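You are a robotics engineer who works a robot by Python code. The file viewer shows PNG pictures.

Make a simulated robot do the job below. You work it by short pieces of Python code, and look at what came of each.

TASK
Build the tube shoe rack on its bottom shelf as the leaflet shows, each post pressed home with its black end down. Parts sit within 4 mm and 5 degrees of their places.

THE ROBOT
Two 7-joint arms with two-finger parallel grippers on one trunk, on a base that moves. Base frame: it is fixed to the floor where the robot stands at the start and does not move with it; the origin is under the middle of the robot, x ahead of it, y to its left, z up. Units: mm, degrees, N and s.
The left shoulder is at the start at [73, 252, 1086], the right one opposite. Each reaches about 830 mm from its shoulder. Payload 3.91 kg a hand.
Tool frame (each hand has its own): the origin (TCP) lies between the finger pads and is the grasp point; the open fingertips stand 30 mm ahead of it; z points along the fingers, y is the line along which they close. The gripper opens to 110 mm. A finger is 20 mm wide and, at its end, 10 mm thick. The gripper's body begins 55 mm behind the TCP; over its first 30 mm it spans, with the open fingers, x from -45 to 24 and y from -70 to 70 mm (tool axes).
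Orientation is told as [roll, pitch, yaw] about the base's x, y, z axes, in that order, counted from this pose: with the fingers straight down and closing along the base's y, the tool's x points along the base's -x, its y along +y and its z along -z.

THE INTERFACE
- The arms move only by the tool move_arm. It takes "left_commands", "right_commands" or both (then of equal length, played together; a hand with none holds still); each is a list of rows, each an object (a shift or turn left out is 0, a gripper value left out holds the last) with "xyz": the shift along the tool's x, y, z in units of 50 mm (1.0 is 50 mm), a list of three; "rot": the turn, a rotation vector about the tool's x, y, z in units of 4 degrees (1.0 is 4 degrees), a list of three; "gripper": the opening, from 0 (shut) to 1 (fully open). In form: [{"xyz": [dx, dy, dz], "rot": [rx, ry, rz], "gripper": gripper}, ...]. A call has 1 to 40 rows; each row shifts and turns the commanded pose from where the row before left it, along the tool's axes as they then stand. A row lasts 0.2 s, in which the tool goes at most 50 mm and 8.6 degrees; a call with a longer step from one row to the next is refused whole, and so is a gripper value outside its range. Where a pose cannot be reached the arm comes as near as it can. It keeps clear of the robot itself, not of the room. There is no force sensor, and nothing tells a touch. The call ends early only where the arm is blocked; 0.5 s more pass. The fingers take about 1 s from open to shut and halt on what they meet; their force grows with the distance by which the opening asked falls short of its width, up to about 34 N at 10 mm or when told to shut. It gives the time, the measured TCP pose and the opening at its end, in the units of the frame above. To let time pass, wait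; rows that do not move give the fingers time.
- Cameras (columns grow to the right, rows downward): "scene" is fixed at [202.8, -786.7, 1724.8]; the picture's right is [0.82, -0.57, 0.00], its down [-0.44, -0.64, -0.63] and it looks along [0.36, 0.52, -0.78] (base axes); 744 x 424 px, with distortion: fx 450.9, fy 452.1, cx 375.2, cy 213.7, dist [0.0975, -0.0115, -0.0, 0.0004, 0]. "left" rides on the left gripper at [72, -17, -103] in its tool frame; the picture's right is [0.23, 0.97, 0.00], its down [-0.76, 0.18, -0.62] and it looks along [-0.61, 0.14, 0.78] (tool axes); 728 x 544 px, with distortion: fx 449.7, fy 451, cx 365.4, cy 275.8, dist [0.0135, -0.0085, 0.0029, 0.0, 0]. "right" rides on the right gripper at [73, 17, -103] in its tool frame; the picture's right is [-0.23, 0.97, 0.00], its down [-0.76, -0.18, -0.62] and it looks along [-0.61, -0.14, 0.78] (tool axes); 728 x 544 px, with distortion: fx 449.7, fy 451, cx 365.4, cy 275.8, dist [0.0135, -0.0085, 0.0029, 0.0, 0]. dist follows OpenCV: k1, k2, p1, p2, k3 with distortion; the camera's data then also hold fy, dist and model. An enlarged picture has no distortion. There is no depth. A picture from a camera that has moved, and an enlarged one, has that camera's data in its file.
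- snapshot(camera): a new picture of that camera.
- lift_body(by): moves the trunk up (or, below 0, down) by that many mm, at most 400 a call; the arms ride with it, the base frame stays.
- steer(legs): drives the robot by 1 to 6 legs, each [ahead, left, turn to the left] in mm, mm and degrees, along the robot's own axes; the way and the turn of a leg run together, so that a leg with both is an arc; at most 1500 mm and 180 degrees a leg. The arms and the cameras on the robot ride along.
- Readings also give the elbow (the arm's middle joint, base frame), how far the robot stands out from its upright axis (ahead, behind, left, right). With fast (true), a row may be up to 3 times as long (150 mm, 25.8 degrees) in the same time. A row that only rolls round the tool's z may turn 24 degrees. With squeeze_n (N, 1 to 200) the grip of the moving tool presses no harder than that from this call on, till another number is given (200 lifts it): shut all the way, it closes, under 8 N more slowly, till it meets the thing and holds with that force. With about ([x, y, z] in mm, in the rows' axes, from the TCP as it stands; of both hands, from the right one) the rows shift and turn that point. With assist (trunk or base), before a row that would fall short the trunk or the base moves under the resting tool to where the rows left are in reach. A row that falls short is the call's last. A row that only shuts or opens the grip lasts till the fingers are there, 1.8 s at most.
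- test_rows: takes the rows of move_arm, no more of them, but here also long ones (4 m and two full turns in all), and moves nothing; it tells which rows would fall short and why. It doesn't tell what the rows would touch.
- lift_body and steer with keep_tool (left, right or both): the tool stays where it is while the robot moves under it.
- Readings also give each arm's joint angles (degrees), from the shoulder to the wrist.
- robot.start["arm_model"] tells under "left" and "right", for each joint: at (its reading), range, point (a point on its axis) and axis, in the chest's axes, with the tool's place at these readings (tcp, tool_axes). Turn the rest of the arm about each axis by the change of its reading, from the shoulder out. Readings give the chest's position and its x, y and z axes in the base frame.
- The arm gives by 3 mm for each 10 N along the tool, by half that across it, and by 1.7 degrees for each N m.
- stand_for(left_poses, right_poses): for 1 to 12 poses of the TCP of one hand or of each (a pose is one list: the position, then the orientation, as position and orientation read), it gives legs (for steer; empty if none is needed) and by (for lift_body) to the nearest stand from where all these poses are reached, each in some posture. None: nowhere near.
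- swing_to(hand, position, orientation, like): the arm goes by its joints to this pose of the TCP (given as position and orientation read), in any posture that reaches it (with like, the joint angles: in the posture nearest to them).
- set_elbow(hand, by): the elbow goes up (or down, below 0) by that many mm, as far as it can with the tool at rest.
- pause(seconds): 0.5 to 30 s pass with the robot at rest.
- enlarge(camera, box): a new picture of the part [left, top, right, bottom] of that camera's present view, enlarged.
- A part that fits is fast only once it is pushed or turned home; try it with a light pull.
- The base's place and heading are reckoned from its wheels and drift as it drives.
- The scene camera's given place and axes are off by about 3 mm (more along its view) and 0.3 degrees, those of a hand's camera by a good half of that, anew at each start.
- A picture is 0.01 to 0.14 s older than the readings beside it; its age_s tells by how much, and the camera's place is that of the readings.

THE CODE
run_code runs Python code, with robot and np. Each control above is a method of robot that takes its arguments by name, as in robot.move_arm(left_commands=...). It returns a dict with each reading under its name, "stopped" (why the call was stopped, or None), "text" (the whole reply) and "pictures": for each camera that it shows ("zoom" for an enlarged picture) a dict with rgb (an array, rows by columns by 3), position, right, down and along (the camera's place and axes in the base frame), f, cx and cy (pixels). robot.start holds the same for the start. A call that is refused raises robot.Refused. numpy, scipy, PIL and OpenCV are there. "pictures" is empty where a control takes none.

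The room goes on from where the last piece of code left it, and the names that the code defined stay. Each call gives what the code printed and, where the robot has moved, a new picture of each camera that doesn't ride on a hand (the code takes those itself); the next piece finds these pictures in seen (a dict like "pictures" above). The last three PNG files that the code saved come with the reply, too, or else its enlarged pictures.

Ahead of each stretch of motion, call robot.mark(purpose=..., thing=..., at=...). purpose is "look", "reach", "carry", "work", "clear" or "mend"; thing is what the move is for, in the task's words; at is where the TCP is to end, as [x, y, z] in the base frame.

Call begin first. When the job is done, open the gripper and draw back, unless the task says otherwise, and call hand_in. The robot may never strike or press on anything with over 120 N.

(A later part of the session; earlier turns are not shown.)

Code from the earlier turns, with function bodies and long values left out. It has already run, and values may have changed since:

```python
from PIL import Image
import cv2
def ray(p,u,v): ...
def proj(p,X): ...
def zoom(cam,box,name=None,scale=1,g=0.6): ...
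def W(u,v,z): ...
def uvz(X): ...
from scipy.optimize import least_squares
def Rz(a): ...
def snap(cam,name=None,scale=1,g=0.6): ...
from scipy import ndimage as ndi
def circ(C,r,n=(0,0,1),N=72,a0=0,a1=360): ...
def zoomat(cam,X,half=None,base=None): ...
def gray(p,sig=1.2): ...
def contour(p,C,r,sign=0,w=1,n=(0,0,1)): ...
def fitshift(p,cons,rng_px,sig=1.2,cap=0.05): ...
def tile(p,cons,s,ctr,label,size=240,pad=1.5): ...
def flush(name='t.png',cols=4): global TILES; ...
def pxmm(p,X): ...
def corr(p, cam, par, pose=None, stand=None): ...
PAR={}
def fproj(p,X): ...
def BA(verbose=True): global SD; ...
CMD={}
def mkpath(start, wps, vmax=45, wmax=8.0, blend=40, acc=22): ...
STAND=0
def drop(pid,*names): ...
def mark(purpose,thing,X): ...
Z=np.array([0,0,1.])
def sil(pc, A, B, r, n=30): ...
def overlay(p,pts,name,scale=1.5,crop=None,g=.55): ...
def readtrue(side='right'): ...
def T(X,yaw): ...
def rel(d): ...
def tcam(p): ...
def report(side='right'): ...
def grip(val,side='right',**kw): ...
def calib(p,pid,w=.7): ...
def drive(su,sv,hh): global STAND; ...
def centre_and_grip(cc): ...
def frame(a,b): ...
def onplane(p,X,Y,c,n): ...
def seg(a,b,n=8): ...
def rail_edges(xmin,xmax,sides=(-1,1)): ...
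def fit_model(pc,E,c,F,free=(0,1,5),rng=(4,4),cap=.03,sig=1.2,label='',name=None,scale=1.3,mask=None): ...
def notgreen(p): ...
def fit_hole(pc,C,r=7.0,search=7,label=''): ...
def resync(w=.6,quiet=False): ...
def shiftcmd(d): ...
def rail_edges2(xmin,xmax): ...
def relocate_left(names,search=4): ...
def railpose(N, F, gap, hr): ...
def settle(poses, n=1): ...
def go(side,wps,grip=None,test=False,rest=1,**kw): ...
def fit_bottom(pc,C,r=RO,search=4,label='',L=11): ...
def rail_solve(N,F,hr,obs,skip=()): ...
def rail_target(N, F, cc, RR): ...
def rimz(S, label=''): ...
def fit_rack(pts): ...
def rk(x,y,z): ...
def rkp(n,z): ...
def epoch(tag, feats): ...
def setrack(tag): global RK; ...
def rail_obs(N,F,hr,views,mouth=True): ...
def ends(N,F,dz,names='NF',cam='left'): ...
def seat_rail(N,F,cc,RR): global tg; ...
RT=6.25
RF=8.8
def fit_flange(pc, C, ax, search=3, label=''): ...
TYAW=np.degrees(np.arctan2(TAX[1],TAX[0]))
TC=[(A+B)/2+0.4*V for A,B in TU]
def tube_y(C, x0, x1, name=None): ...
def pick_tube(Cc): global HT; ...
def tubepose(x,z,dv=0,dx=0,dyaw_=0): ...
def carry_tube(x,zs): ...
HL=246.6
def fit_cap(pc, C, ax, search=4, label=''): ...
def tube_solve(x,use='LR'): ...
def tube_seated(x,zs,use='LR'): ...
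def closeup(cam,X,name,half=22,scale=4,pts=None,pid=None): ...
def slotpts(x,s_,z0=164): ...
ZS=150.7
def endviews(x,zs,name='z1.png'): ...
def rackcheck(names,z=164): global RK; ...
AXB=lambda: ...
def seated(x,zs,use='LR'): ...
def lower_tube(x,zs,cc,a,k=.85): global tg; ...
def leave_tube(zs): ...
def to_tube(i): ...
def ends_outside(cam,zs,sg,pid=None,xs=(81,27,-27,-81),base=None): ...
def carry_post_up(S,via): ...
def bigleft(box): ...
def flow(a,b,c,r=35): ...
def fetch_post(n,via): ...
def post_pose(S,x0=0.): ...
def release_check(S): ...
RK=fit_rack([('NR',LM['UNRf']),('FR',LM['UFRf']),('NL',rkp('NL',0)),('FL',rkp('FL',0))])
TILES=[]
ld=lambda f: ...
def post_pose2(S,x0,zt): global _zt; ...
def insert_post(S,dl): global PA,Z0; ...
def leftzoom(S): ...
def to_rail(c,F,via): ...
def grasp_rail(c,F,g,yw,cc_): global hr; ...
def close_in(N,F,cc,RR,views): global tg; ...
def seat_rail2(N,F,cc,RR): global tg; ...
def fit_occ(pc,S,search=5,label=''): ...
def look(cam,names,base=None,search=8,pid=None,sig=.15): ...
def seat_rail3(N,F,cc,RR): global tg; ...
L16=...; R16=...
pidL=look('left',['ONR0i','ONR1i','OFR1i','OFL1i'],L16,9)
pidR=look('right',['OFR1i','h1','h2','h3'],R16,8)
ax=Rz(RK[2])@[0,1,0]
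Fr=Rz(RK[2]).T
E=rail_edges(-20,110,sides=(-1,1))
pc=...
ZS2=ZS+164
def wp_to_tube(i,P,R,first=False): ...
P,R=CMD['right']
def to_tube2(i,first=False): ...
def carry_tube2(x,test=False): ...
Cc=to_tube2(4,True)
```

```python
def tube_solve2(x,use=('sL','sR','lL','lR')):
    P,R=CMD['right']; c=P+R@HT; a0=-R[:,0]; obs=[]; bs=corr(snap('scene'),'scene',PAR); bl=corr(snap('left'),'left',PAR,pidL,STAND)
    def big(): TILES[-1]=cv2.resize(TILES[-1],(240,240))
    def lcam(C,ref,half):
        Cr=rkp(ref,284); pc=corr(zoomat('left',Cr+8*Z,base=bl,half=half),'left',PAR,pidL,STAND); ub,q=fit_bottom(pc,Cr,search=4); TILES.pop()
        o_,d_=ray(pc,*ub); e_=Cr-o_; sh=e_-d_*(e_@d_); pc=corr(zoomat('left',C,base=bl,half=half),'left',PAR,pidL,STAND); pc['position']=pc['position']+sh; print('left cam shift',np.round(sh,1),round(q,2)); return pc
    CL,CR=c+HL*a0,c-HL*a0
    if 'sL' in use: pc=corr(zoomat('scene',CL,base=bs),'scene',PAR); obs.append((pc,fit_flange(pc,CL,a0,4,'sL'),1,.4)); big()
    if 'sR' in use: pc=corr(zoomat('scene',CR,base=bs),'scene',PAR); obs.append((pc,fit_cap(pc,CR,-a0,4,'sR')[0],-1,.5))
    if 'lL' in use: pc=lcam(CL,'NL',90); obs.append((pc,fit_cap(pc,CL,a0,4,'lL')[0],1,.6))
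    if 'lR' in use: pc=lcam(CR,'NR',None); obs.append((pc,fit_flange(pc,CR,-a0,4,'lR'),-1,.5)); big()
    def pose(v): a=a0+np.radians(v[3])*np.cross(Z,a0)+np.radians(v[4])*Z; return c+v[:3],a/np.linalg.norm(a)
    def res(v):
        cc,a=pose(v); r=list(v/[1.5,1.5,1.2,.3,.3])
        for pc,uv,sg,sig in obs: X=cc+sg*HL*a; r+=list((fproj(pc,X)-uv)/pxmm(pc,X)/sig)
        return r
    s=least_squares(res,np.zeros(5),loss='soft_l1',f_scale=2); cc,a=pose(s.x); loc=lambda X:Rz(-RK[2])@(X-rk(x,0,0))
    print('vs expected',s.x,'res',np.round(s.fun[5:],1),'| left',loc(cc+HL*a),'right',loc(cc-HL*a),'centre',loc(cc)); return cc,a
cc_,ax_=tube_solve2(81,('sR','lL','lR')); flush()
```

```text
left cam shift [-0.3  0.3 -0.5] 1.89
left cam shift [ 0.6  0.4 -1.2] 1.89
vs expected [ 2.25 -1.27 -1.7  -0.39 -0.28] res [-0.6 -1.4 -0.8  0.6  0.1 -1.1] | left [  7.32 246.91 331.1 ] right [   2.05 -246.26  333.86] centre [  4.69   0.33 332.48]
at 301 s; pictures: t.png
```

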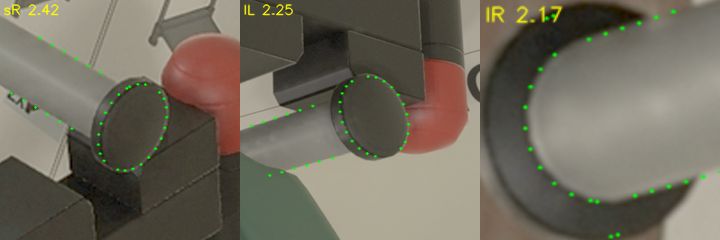

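```python
P,R=CMD['right']; c=P+R@HT; a0=-R[:,0]; CL=c+HL*a0
bl=corr(snap('left'),'left',PAR,pidL,STAND); pc=corr(zoomat('left',CL-8*Z,base=bl),'left',PAR,pidL,STAND)
G=gray(pc,1.2); gy,gx=np.gradient(G)
def score(cons):
    return sum(w*np.mean(np.abs(np.tanh((ndi.map_coordinates(gx,uv.T[::-1],order=1)*nn[:,0]+ndi.map_coordinates(gy,uv.T[::-1],order=1)*nn[:,1])/.03))) for uv,nn,_,w in cons)
def capcons(pc,C,a,s1=2.5,s2=5.0,r=RF):
    w=pc['position']-C; w-=a*(w@a); w/=np.linalg.norm(w); rad=circ(C,1,a)[1]; cons=[(uv,nn,0,.6) for uv,nn in sil(pc,C-32*a,C-12*a,RT,16)]
    uv,nn,_,_=contour(pc,C+s2*a,r,n=a); m=rad@w<-.1; cons.append((uv[m],nn[m],0,1.)); cons.append((uv[~m],nn[~m],0,.5))
    uv,nn,_,_=contour(pc,C+s1*a,r,n=a); m=rad@w>.1; cons.append((uv[m],nn[m],0,1.)); return cons
best=[]
for th in(1.5,2,2.5,3,3.5):
    for r in(8.5,8.8,9.1):
        cons=capcons(pc,CL,a0,2.5,2.5+th,r); s,q=fitshift(pc,cons,3.5*pxmm(pc,CL),cap=.03); best.append((q,th,r,s))
best.sort(key=lambda b:-b[0]); print([(round(b[0],2),b[1],b[2],np.round(b[3]/pxmm(pc,CL),1)) for b in best[:4]])
q,th,r,s=best[0]; cons=capcons(pc,CL,a0,2.5,2.5+th,r)
overlay(pc,[c_[0][::2]+s for c_ in cons]+[proj(pc,np.vstack(slotpts(81,1,328)[:2]))],'z1.png',1.6,g=.45)
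```

```text
[(np.float64(3.24), 3.5, 9.1, array([-0.2, -0.6])), (np.float64(3.22), 3, 9.1, array([ 0.1, -0.7])), (np.float64(3.05), 3.5, 8.8, array([-0.2, -0.7])), (np.float64(2.88), 2, 8.5, array([ 1.7, -1.3]))]
at 301 s; pictures: z1.png
```

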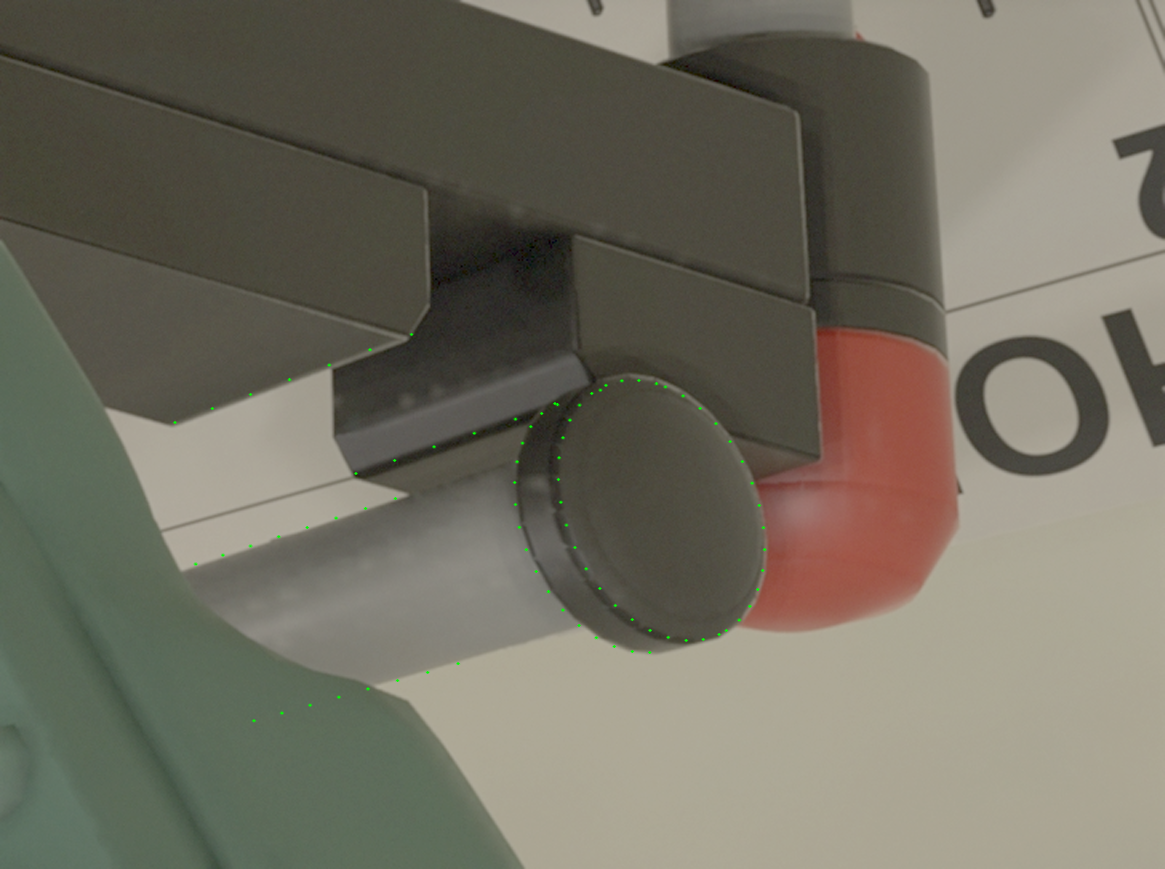

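```python
report()
```

```text
t 300.9 uvz [ 596.88   85.13 1165.25] grip 11.0 read-cmd [-0.55 -0.39 -3.45] [-0.12 -0.17  0.04] q [ 129.   -4.  -90.   53.  106. -100.  -23.] elbow [ 463. -182. 1294.] chest z 1196.7
at 301 s; pictures: none, as the robot has not moved
```

```python
def fit_cap(pc,C,ax,search=4,label=''):
    C=np.array(C,float); cons=capcons(pc,C,ax,2.5,6.0,9.1)
    c0=proj(pc,C)[0]; s,q=fitshift(pc,cons,search*pxmm(pc,C),cap=.04); tile(pc,cons,s,c0+s,f'{label} {q:.2f}',pad=1.1); return c0+s,q
cc_,ax_=tube_solve(81)
cc2,ax2=tube_solve2(81)
flush()
```

```text
vs expected [-0.34 -1.09 -1.16  0.05 -0.09] res [-0.  -0.3 -0.1 -0.2] | left [  2.92 247.63 332.45] right [   1.46 -245.56  333.6 ] centre [  2.19   1.03 333.02]
left cam shift [-0.3  0.3 -0.5] 1.87
left cam shift [ 0.6  0.4 -1.2] 1.89
vs expected [-0.12 -0.67 -0.98  0.02 -0.16] res [ 0.5 -0.7 -0.4 -1.4 -1.2 -0.4 -0.  -1.1] | left [  3.37 248.   332.34] right [   1.6  -245.19  334.06] centre [  2.49   1.41 333.2 ]
at 301 s; pictures: t.png
```

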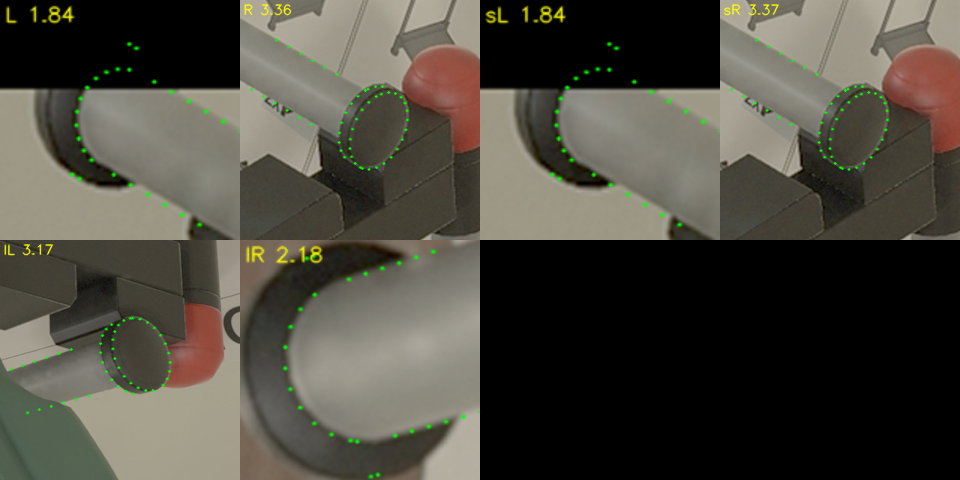

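```python
cc=(cc_+cc2)/2; a_=(ax_+ax2); a_/=np.linalg.norm(a_)
lower_tube(81,ZS2,cc,a_)
endviews(81,ZS2)
bl=corr(snap('left'),'left',PAR,pidL,STAND)
```

```text
t 302.4 uvz [ 594.58   83.78 1140.84] grip 11.0 read-cmd [-1.73  0.96  2.76] [-0.02 -0.36  0.08] q [128.  -2. -92.  57. 106. -97. -21.] elbow [ 467. -194. 1289.] chest z 1196.6
at 302 s; pictures: scene, z1.png
```

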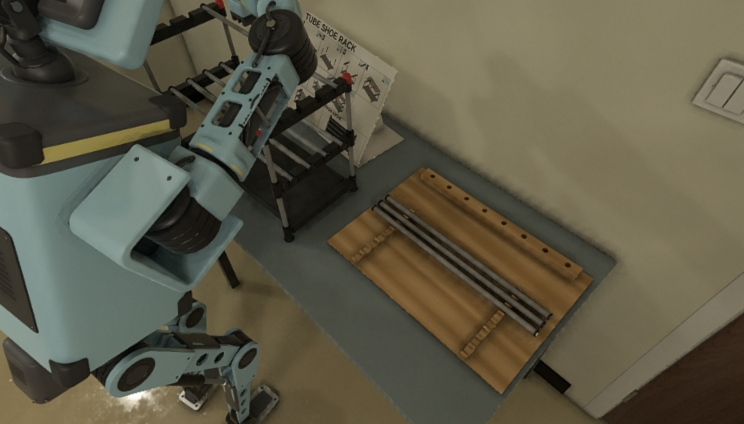

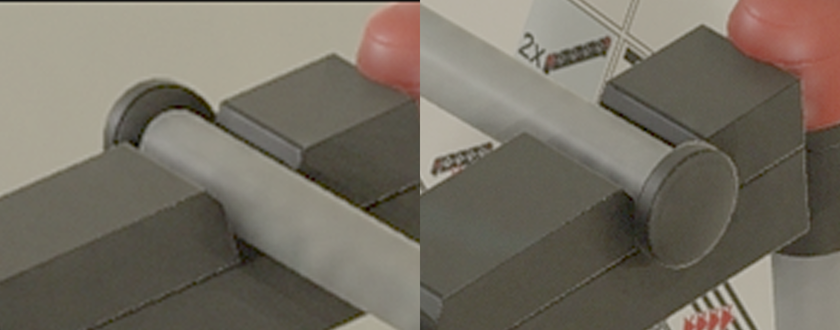

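```python
leave_tube(ZS2)
report()
P,R=CMD['right']
wp=wp_to_tube(5,P,R,False)
pz=mkpath(CMD['right'],wp,blend=30,acc=8)
for p_,_ in pz: print(np.round(uvz(p_),1))
```

```text
t 303.2 uvz [ 594.58   83.78 1144.84] grip 18.0 read-cmd [-0.73  0.75 -2.54] [-0.07 -0.16 -0.02] q [128.  -2. -92.  57. 106. -97. -21.] elbow [ 467. -191. 1285.] chest z 1197.9
[ 594.6   83.8 1149.6]
[ 594.6   83.8 1162.1]
[ 594.6   82.5 1181.2]
[ 594.6   68.5 1195.2]
[ 594.6   33.9 1195.8]
[ 594.6  -10.1 1194.8]
[ 594.6  -54.3 1193.8]
[ 594.6  -98.4 1192.7]
[ 595.1 -142.6 1192.1]
[ 596.5 -186.7 1192. ]
[ 598.  -230.9 1192. ]
[ 599.5 -275.  1192. ]
[ 601.  -319.2 1192. ]
[ 602.5 -363.3 1192. ]
[ 604.1 -400.1 1181.1]
[ 605.5 -419.  1144. ]
[ 607.  -435.3 1103. ]
[ 608.5 -451.5 1061.9]
[ 610.  -467.8 1020.9]
[ 611.5 -484.   979.8]
[ 613.  -500.1  939. ]
[ 613.7 -508.1  904.4]
[ 613.8 -509.1  876.3]
[ 613.8 -509.1  855.9]
[ 613.8 -509.1  843.3]
[ 613.8 -509.1  838.6]
at 303 s; pictures: scene
```

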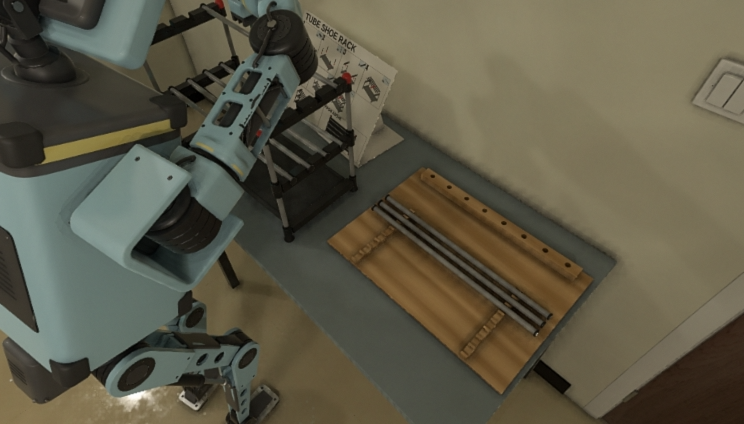

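```python
Cc=to_tube2(5); report(); flush(); print(uvz(Cc))
endviews(81,ZS2)
```

```text
t 308.9 uvz [ 613.8 -509.1  838.6] grip 18.0 read-cmd [0.14 0.59 0.1 ] [-0.2  -0.04  0.38] q [ 101.   72. -106.   80.   91.  -64.  -70.] elbow [ 349. -568. 1161.] chest z 1199.2
resync [ 0.85 -1.39  2.75] [-0.13  0.01  0.2 ]
tube off 0.85 score 1.1 centre in tool [-1.46  1.68 54.75]
t 308.9 uvz [ 614.65 -510.48  841.35] grip 18.0 read-cmd [-0.94  1.81 -2.65] [-0.12 -0.04  0.26] q [ 101.   72. -106.   80.   91.  -64.  -70.] elbow [ 349. -568. 1161.] chest z 1199.2
[ 612.95 -509.1   786.6 ]
at 309 s; pictures: scene, z1.png
```

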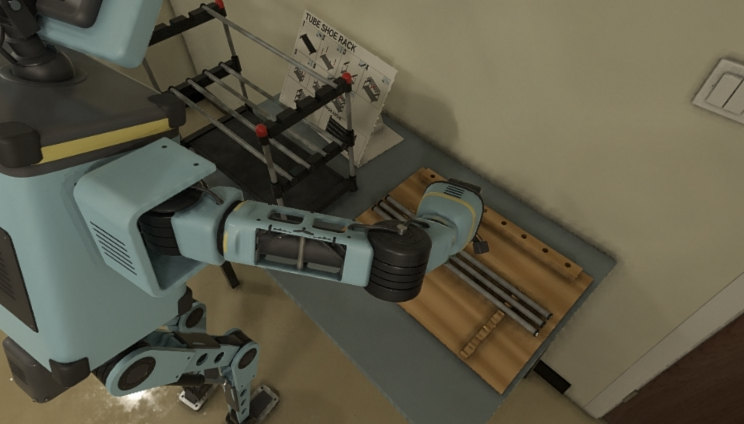

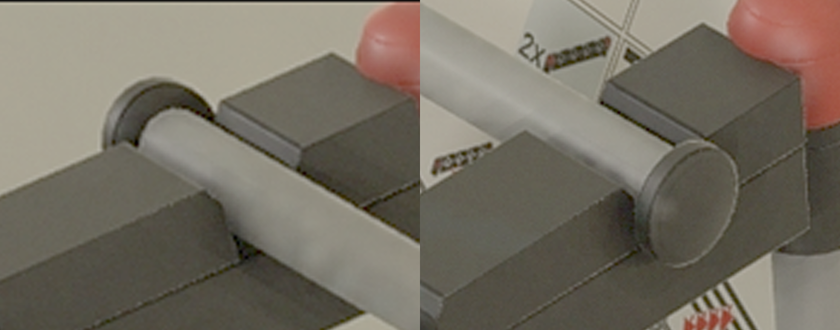

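```python
ok=pick_tube(Cc); report(); flush()
if ok: carry_tube2(27,test=True)
Image.fromarray(snap('right')['rgb']).save('r.png')
```

```text
t 310.5 uvz [ 612.95 -509.1   806.6 ] grip 18.0 read-cmd [-0.72  0.45 -3.  ] [-0.23  0.16 -0.12] q [  96.   69. -107.   77.   92.  -60.  -71.] elbow [ 357. -561. 1148.] chest z 1199.1
tube off 0.65 score 1.74 centre in tool [ 0.26 -0.29 20.25]
t 311.0 uvz [ 612.01 -508.8   806.85] grip 10.9 read-cmd [ 0.05  0.22 -3.15] [-0.15  0.17  0.06] q [  96.   69. -107.   77.   92.  -60.  -71.] elbow [ 356. -564. 1147.] chest z 1199.2
tube in tool [ 0.21  0.   20.25]
t 311.0 uvz [ 611.91 -508.88  806.85] grip 10.9 read-cmd [ 0.14  0.32 -3.15] [-0.12  0.17  0.14] q [  96.   69. -107.   77.   92.  -60.  -71.] elbow [ 356. -564. 1147.] chest z 1199.2
clearance over the right rail 25
28 every row is in reach
at 311 s; pictures: scene, r.png
```

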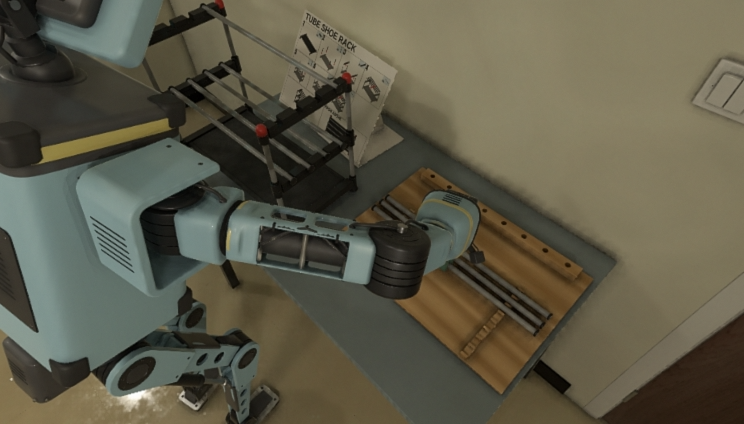

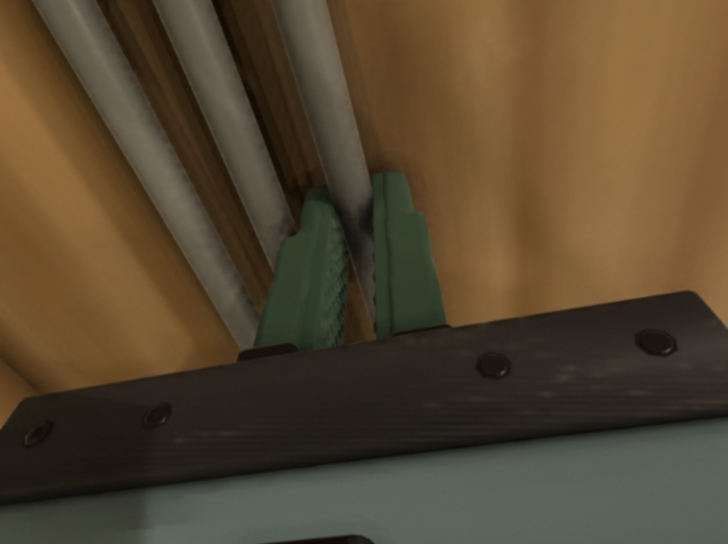

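```python
carry_tube2(27); report()
cc_,ax_=tube_solve(27)
try: cc2,ax2=tube_solve2(27)
except Exception as e: print('ERR',e)
flush()
```

```text
clearance over the right rail 25
t 317.1 uvz [ 540.22   82.25 1167.16] grip 10.8 read-cmd [-0.83  2.08 -3.56] [-0.1  -0.02  0.22] q [131.   1. -90.  70. 109. -97. -11.] elbow [ 469. -212. 1309.] chest z 1199.0
resync [-0.38 -0.28 -1.56] [-0.01  0.06  0.2 ]
t 317.1 uvz [ 539.84   81.97 1165.6 ] grip 10.8 read-cmd [-0.51  2.42 -2.  ] [-0.09 -0.06  0.1 ] q [131.   1. -90.  70. 109. -97. -11.] elbow [ 469. -212. 1309.] chest z 1199.0
vs expected [0.38 0.31 0.79 0.24 0.17] res [ 0.2  0.2 -0.3  0. ] | left [ -1.5  246.56 336.65] right [   1.57 -246.63  335.22] centre [  0.03  -0.04 335.93]
left cam shift [-0.9  0.9 -1.6] 1.83
left cam shift [ 0.1  0.6 -2.4] 1.89
vs expected [-0.13 -1.59  1.72  0.29  0.2 ] res [-0.6  0.   1.   0.8  2.2 -0.8 -0.6  0.5] | left [ -2.59 244.8  337.73] right [   0.88 -248.39  335.99] centre [ -0.86  -1.8  336.86]
at 317 s; pictures: scene, t.png
```

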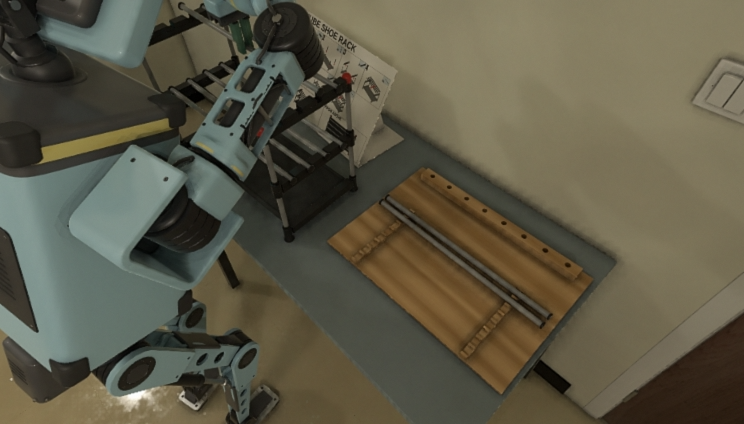

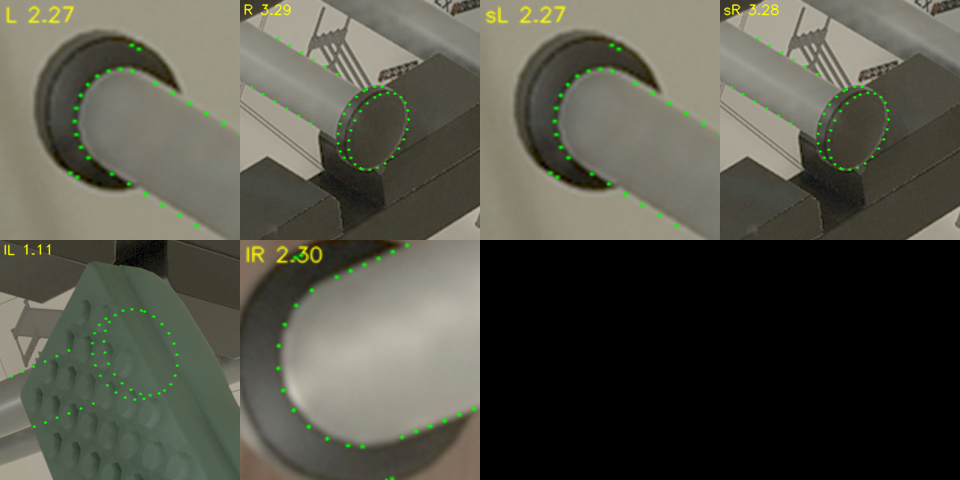

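```python
cc2,ax2=tube_solve2(27,use=('sL','sR','lR')); flush()
```

```text
left cam shift [ 0.1  0.6 -2.4] 1.89
vs expected [ 0.08 -0.39  1.25  0.2   0.13] res [ 0.2  0.2 -0.4  0.1  0.2 -0. ] | left [ -1.76 245.93 336.97] right [   0.96 -247.26  335.81] centre [ -0.4   -0.67 336.39]
at 317 s; pictures: t.png
```

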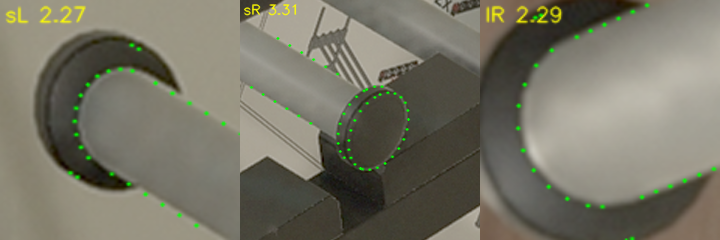

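```python
cc=(cc_+cc2)/2; a_=(ax_+ax2); a_/=np.linalg.norm(a_)
lower_tube(27,ZS2,cc,a_)
endviews(27,ZS2)
```

```text
t 318.5 uvz [ 540.01   82.37 1138.14] grip 10.8 read-cmd [-2.71  1.61  2.56] [ 0.15 -0.11 -0.01] q [129.   1. -91.  72. 107. -95. -10.] elbow [ 471. -212. 1295.] chest z 1199.5
at 319 s; pictures: scene, z1.png
```

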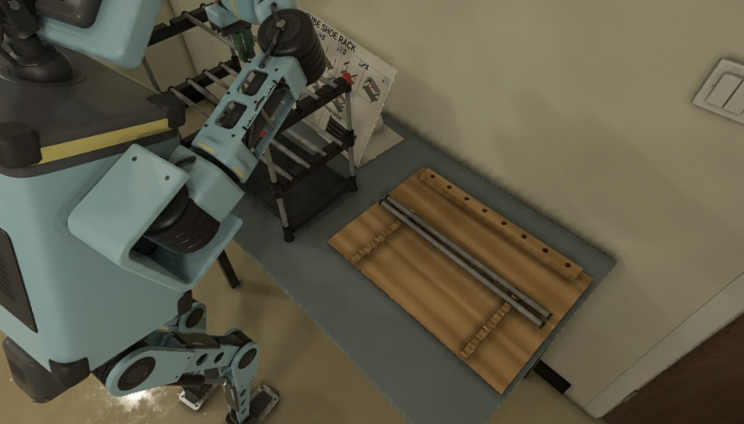

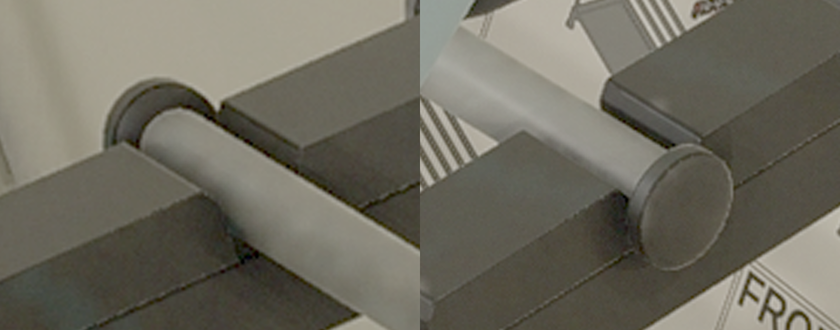

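```python
leave_tube(ZS2)
Cc=to_tube2(6); report(); flush(); print(uvz(Cc))
endviews(27,ZS2)
```

```text
t 324.9 uvz [ 640.87 -508.97  838.6 ] grip 18.0 read-cmd [-1.85  0.89 -2.5 ] [ 0.13 -0.18 -0.12] q [  98.   68. -102.   73.   92.  -66.  -73.] elbow [ 368. -557. 1151.] chest z 1198.7
resync [-1.45  0.1   1.64] [ 0.09 -0.01 -0.22]
tube off 1.35 score 1.54 centre in tool [ 0.15 -0.08 53.64]
t 324.9 uvz [ 639.42 -508.87  840.24] grip 18.0 read-cmd [-0.41  1.04 -4.14] [ 0.08 -0.17  0.01] q [  98.   68. -102.   73.   92.  -66.  -73.] elbow [ 368. -557. 1151.] chest z 1198.7
[ 639.52 -508.96  786.6 ]
at 325 s; pictures: scene, z1.png
```

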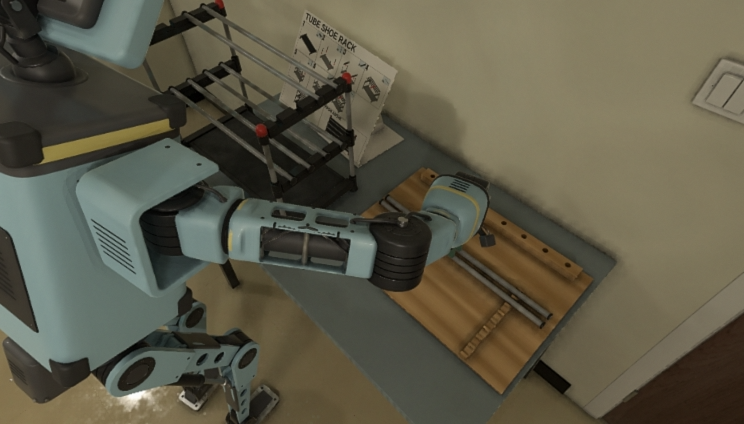

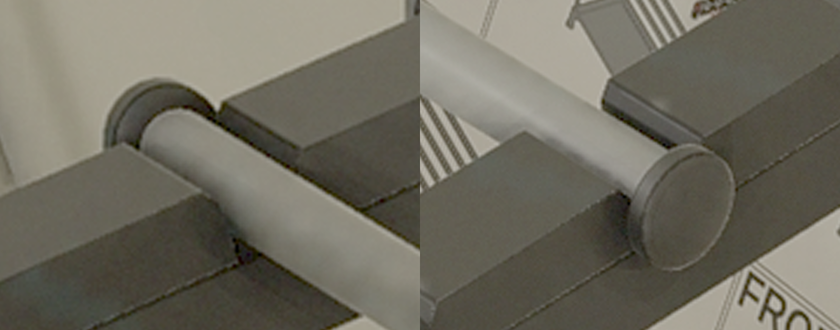

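```python
ok=pick_tube(Cc); report(); flush()
if ok: carry_tube2(-27,test=True)
Image.fromarray(snap('right')['rgb']).save('r.png')
Image.fromarray(snap('left')['rgb']).save('l.png')
print(uvz(CMD['left'][0]), np.round(CMD['left'][1],2))
```

```text
t 326.4 uvz [ 639.52 -508.96  806.6 ] grip 18.0 read-cmd [ 0.58  2.31 -3.3 ] [ 0.13 -0.18 -0.12] q [  95.   65. -105.   69.   94.  -61.  -75.] elbow [ 378. -545. 1138.] chest z 1199.8
tube off -0.7 score 1.86 centre in tool [-0.07  0.75 18.13]
t 326.9 uvz [ 640.95 -509.06  804.73] grip 11.2 read-cmd [-0.85  2.05 -1.53] [ 0.07 -0.05  0.5 ] q [  95.   65. -105.   69.   94.  -61.  -75.] elbow [ 378. -545. 1138.] chest z 1199.8
tube in tool [-0.28  0.   18.35]
t 326.9 uvz [ 641.13 -509.44  805.18] grip 11.2 read-cmd [-1.08  2.4  -1.98] [0.07 0.02 0.25] q [  95.   65. -105.   69.   94.  -61.  -75.] elbow [ 378. -545. 1138.] chest z 1199.8
clearance over the right rail 25
28 every row is in reach
[ 381.53  421.34 1218.  ] [[-0.29  0.94  0.21]
 [ 0.77  0.35 -0.54]
 [-0.57  0.   -0.82]]
at 327 s; pictures: scene, r.png, l.png
```

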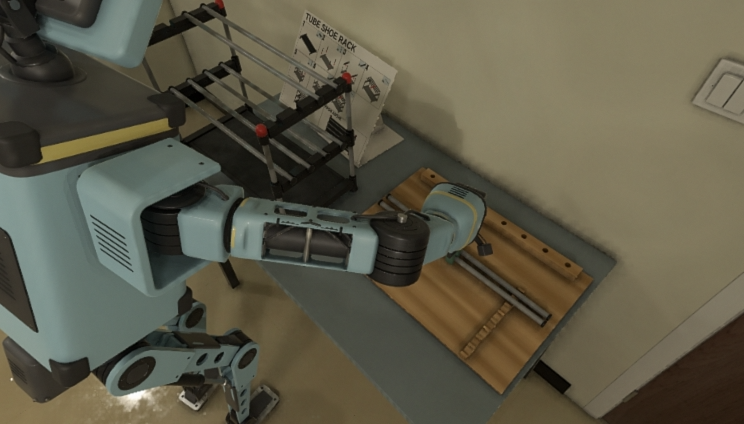

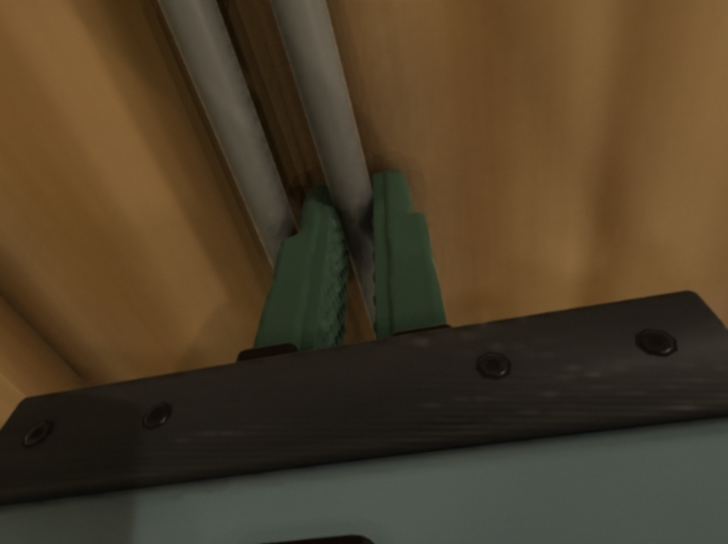

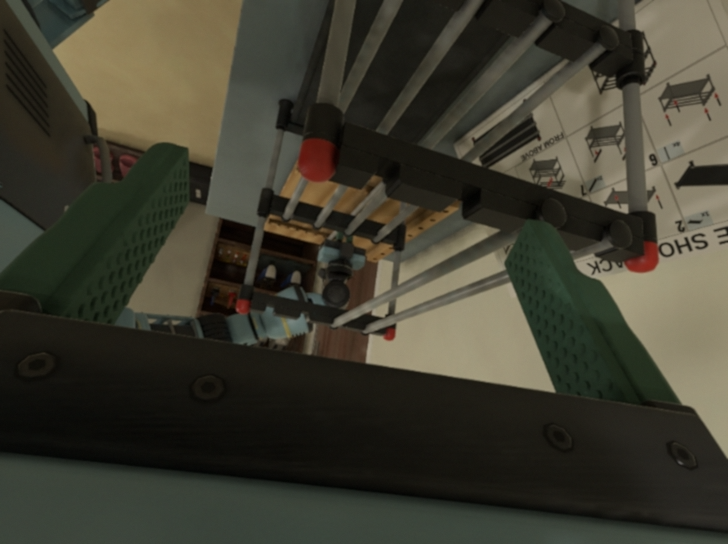

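```python
carry_tube2(-27); report()
cc_,ax_=tube_solve(-27)
try: cc2,ax2=tube_solve2(-27)
except Exception as e: print('ERR',e)
flush()
```

```text
clearance over the right rail 25
t 332.6 uvz [ 486.27   80.   1165.27] grip 11.1 read-cmd [-0.96  3.54 -2.97] [-0.12  0.08 -0.08] q [132.   3. -89.  82. 111. -95.  -1.] elbow [ 467. -219. 1315.] chest z 1201.7
resync [0.69 2.98 0.07] [ 0.01 -0.   -0.18]
t 332.6 uvz [ 486.95   82.98 1165.34] grip 11.1 read-cmd [-1.12  0.49 -3.04] [-0.13  0.08  0.03] q [132.   3. -89.  82. 111. -95.  -1.] elbow [ 467. -219. 1315.] chest z 1201.7
vs expected [ 0.01 -1.21 -0.98  0.02  0.03] res [-0.  -0.1 -0.2 -0.3] | left [  0.93 248.37 335.97] right [   0.16 -244.83  335.61] centre [  0.54   1.77 335.79]
left cam shift [-1.   1.  -1.8] 1.83
left cam shift [ 1.   0.8 -2.4] 1.81
vs expected [ 0.15 -1.12 -0.59  0.05 -0.09] res [ 0.2  0.2 -0.  -2.  -0.2  0.5 -0.5 -1.5] | left [  0.97 248.43 335.82] right [   0.43 -244.77  336.53] centre [  0.7    1.83 336.18]
at 333 s; pictures: scene, t.png
```

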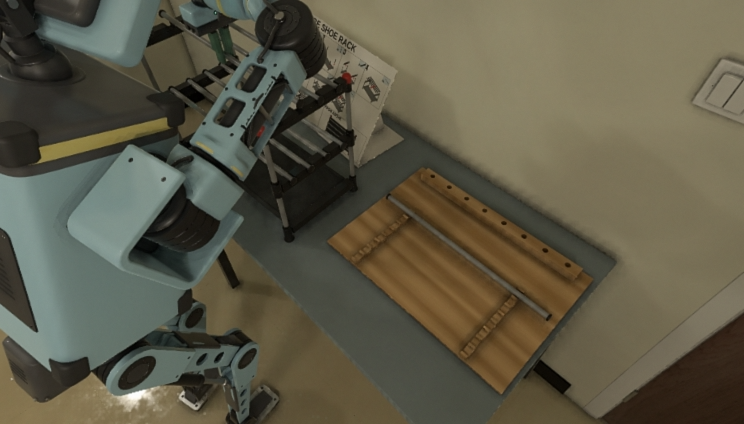

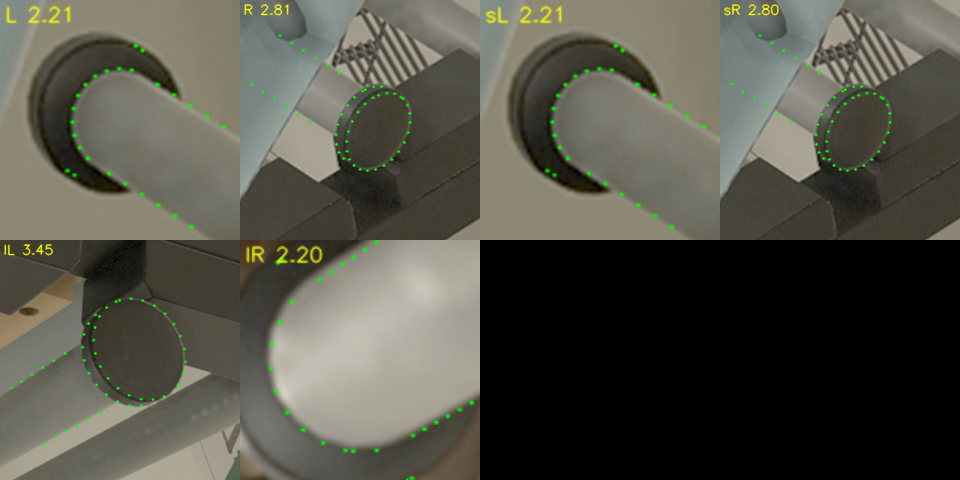

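```python
cc=(cc_+cc2)/2; a_=(ax_+ax2); a_/=np.linalg.norm(a_)
lower_tube(-27,ZS2,cc,a_)
endviews(-27,ZS2)
```

```text
t 334.1 uvz [ 486.39   81.15 1138.06] grip 11.1 read-cmd [-1.5  -1.12  2.84] [-0.03 -0.   -0.04] q [129.   4. -90.  84. 109. -93.   0.] elbow [ 472. -222. 1304.] chest z 1201.5
at 334 s; pictures: scene, z1.png
```

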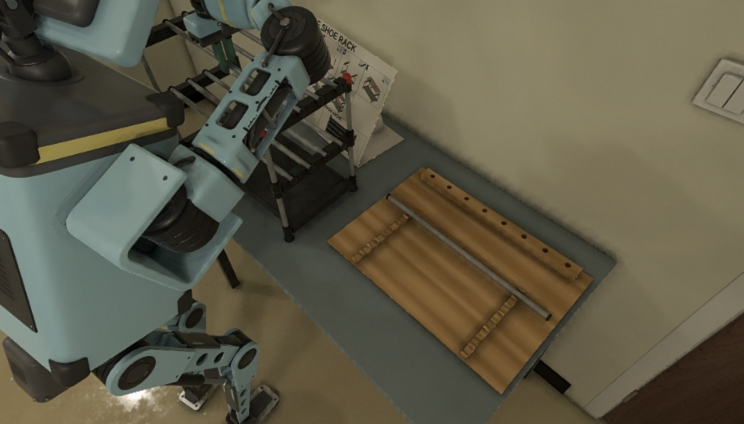

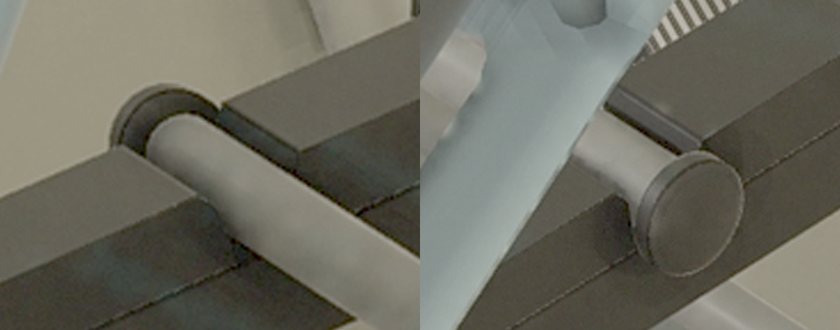

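```python
leave_tube(ZS2)
Cc=to_tube2(7); report(); flush(); print(uvz(Cc))
endviews(-27,ZS2)
```

```text
t 340.9 uvz [ 667.93 -508.85  838.6 ] grip 17.8 read-cmd [ 0.04 -0.14 -1.7 ] [-0.1  -0.02  0.18] q [  96.   62. -100.   64.   94.  -67.  -78.] elbow [ 388. -536. 1144.] chest z 1200.8
resync [-0.64 -2.14 -0.03] [-0.12  0.04  0.02]
tube off 1.45 score 0.66 centre in tool [-2.2   0.79 51.97]
t 340.9 uvz [ 667.3  -510.99  838.57] grip 17.8 read-cmd [ 0.29  2.09 -1.67] [-0.03 -0.04  0.16] q [  96.   62. -100.   64.   94.  -67.  -78.] elbow [ 388. -536. 1144.] chest z 1200.8
[ 666.48 -508.84  786.6 ]
at 341 s; pictures: scene, z1.png
```

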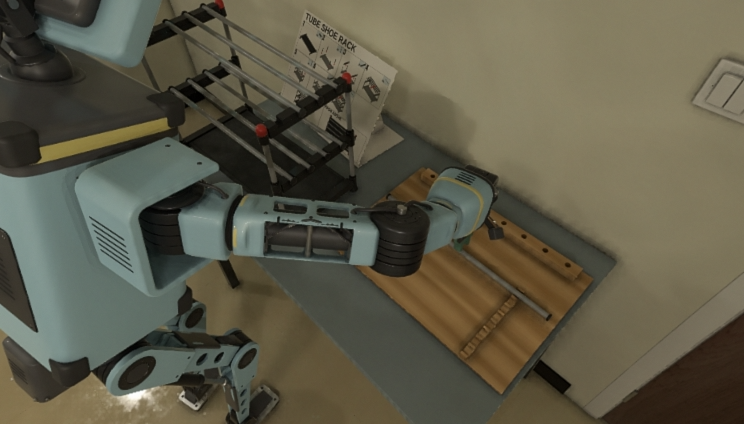

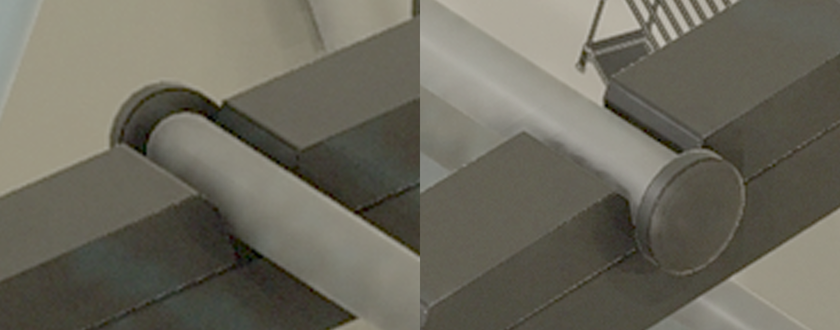

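```python
ok=pick_tube(Cc); report(); flush()
if ok: carry_tube2(-81,test=True)
Image.fromarray(snap('right')['rgb']).save('r.png')
```

```text
t 342.2 uvz [ 666.48 -508.84  806.6 ] grip 17.8 read-cmd [-0.12  2.22 -1.3 ] [-0.1  -0.02  0.18] q [  92.   60. -100.   60.   95.  -64.  -79.] elbow [ 395. -528. 1124.] chest z 1200.8
tube off -1.7 score 1.09 centre in tool [-0.2   0.27 20.56]
t 342.8 uvz [ 668.45 -509.04  807.17] grip 11.2 read-cmd [-2.09  1.97 -1.77] [-0.07 -0.    0.15] q [  92.   60. -100.   60.   95.  -64.  -79.] elbow [ 395. -528. 1124.] chest z 1200.8
tube in tool [-0.3   0.   20.57]
t 342.8 uvz [ 668.45 -509.23  807.18] grip 11.2 read-cmd [-2.12  2.16 -1.78] [-0.07  0.01  0.14] q [  92.   60. -100.   60.   95.  -64.  -79.] elbow [ 395. -528. 1124.] chest z 1200.8
clearance over the right rail 25
28 every row is in reach
at 343 s; pictures: scene, r.png
```

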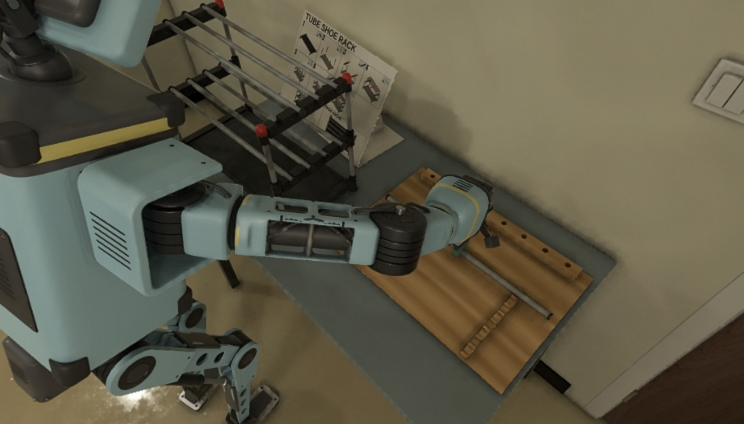

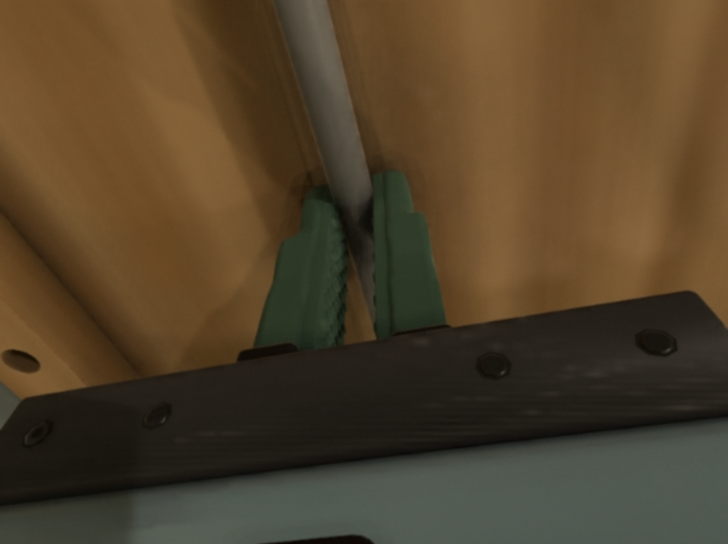

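```python
carry_tube2(-81); report()
cc_,ax_=tube_solve(-81)
try: cc2,ax2=tube_solve2(-81)
except Exception as e: print('ERR',e)
flush()
```

```text
clearance over the right rail 25
t 348.5 uvz [ 432.3    78.22 1167.48] grip 11.1 read-cmd [-1.32  1.15 -2.58] [0.1  0.02 0.12] q [134.   3. -87.  92. 113. -93.   8.] elbow [ 461. -223. 1323.] chest z 1197.7
resync [ 0.04  1.28 -0.12] [0.19 0.07 0.25]
t 348.5 uvz [ 432.34   79.5  1167.36] grip 11.1 read-cmd [-1.14 -0.12 -2.46] [-0.01 -0.02 -0.03] q [134.   3. -87.  92. 113. -93.   8.] elbow [ 461. -223. 1323.] chest z 1197.7
vs expected [-2.8   2.29  1.72 -0.17  0.34] res [ 0.4  0.5  0.5 -0.1] | left [ -2.08 250.74 340.28] right [  -2.29 -242.45  336.32] centre [ -2.18   4.15 338.3 ]
left cam shift [-1.   1.  -1.8] 1.84
left cam shift [ 1.2  0.9 -2.5] 1.83
vs expected [-1.79  3.21  1.13  0.05  0.34] res [-0.2  0.5  3.  -1.7  0.7  0.2 -2.8 -1.2] | left [ -1.85 251.43 339.7 ] right [  -0.16 -241.76  335.72] centre [ -1.01   4.83 337.71]
at 349 s; pictures: scene, t.png
```

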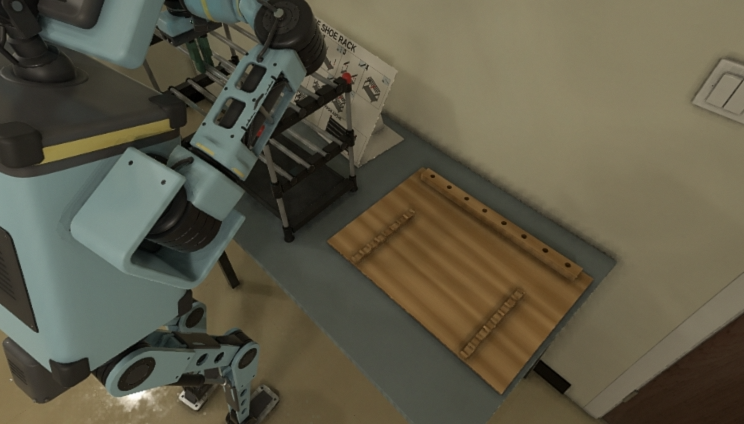

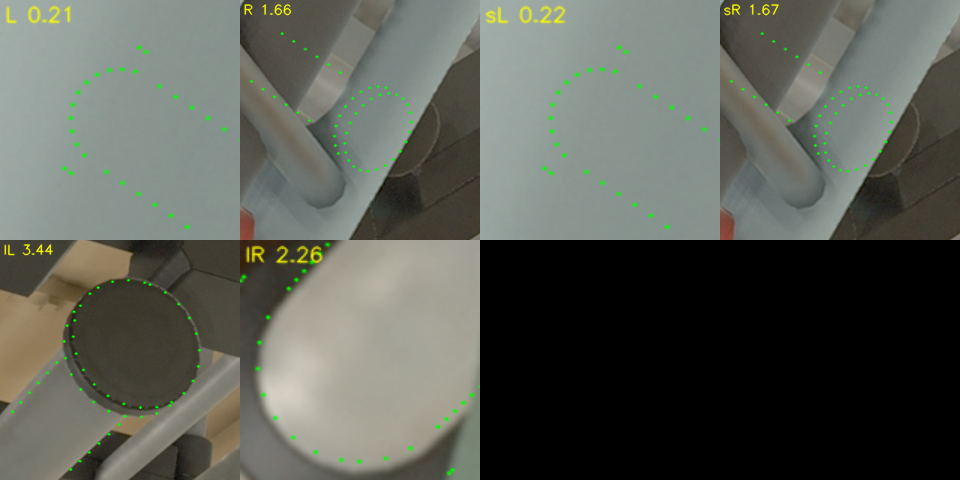

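```python
cc2,ax2=tube_solve2(-81,use=('lL','lR')); flush()
P,R=CMD['right']; c=P+R@HT; a0=-R[:,0]
print('cmd-based',Rz(-RK[2])@(c+HL*a0-rk(-81,0,0)),Rz(-RK[2])@(c-HL*a0-rk(-81,0,0)))
ims=[]
for cc_t,a_t in((c,a0),(cc2,ax2)):
    C=cc_t-HL*a_t
    ims.append(closeup('scene',c-HL*a0,None,24,pts=[circ(C-6*a_t,9.1,a_t)[0]]))
Image.fromarray(np.hstack(ims)).save('z2.png')
```

```text
left cam shift [-1.   1.  -1.8] 1.84
left cam shift [ 1.2  0.9 -2.5] 1.82
vs expected [ 0.18 -0.21  0.17  0.12  0.1 ] res [ 0.1 -0.1 -0.1  0. ] | left [ -0.97 247.67 337.68] right [   1.38 -245.52  335.82] centre [  0.21   1.08 336.75]
cmd-based [ -0.56 247.92 337.09] [   0.72 -245.28  336.07]
at 349 s; pictures: t.png, z2.png
```

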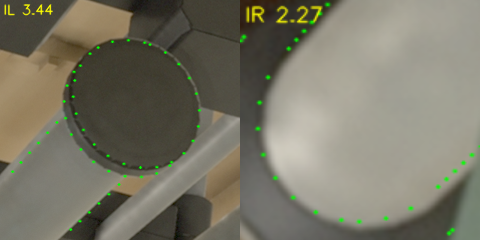

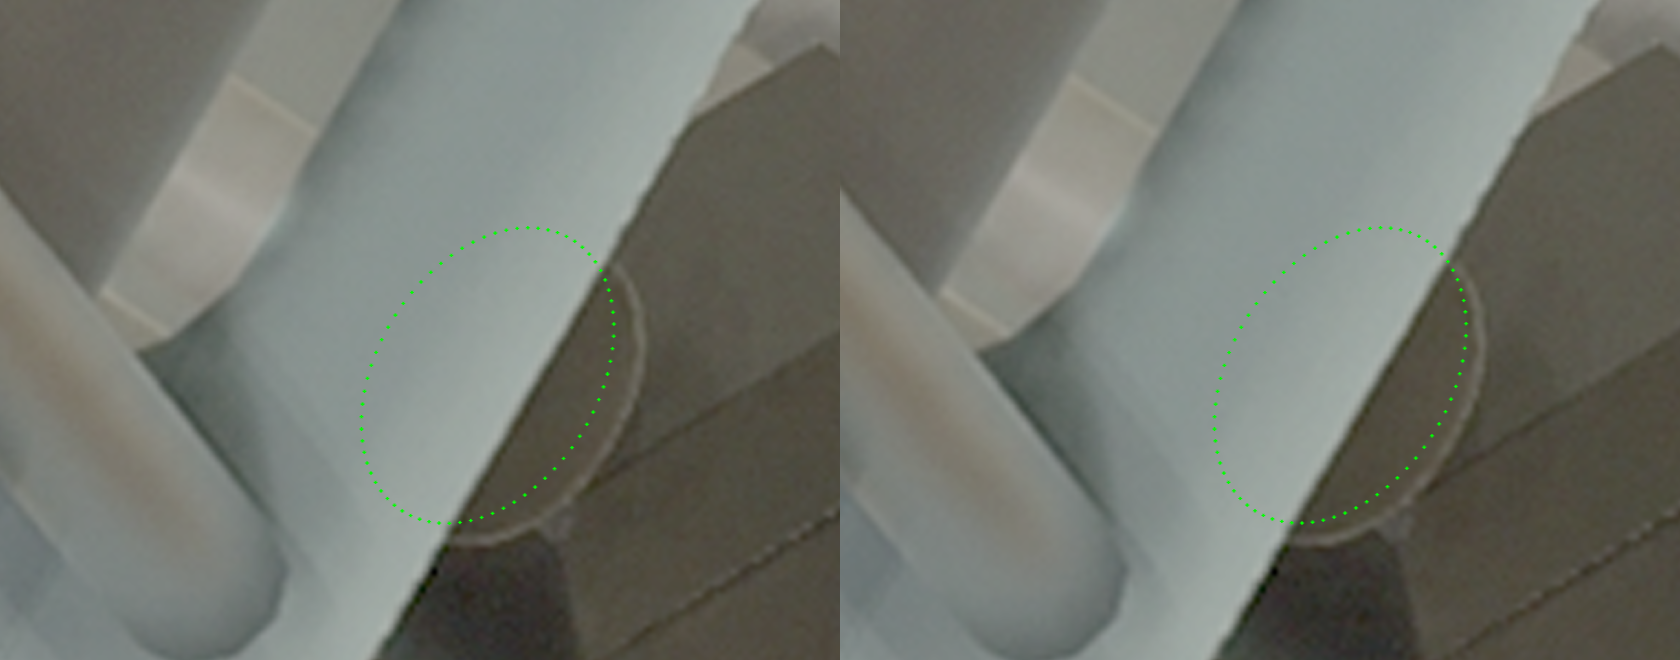

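```python
cc=cc2-0.8*ax2
lower_tube(-81,ZS2,cc,ax2)
endviews(-81,ZS2)
i1=closeup('left',rk(-81,238,ZS2+1),None,32,pid=pidL); i2=closeup('left',rk(-81,-238,ZS2+1),None,32,pid=pidL)
Image.fromarray(np.hstack([i1,i2])).resize((1120,440),Image.LANCZOS).save('z2.png')
```

```text
t 350.0 uvz [ 432.14   79.28 1139.31] grip 11.1 read-cmd [-2.08 -0.57  2.69] [ 0.09 -0.1  -0.1 ] q [132.   4. -88.  94. 111. -92.  10.] elbow [ 467. -223. 1313.] chest z 1199.0
at 350 s; pictures: scene, z1.png, z2.png
```

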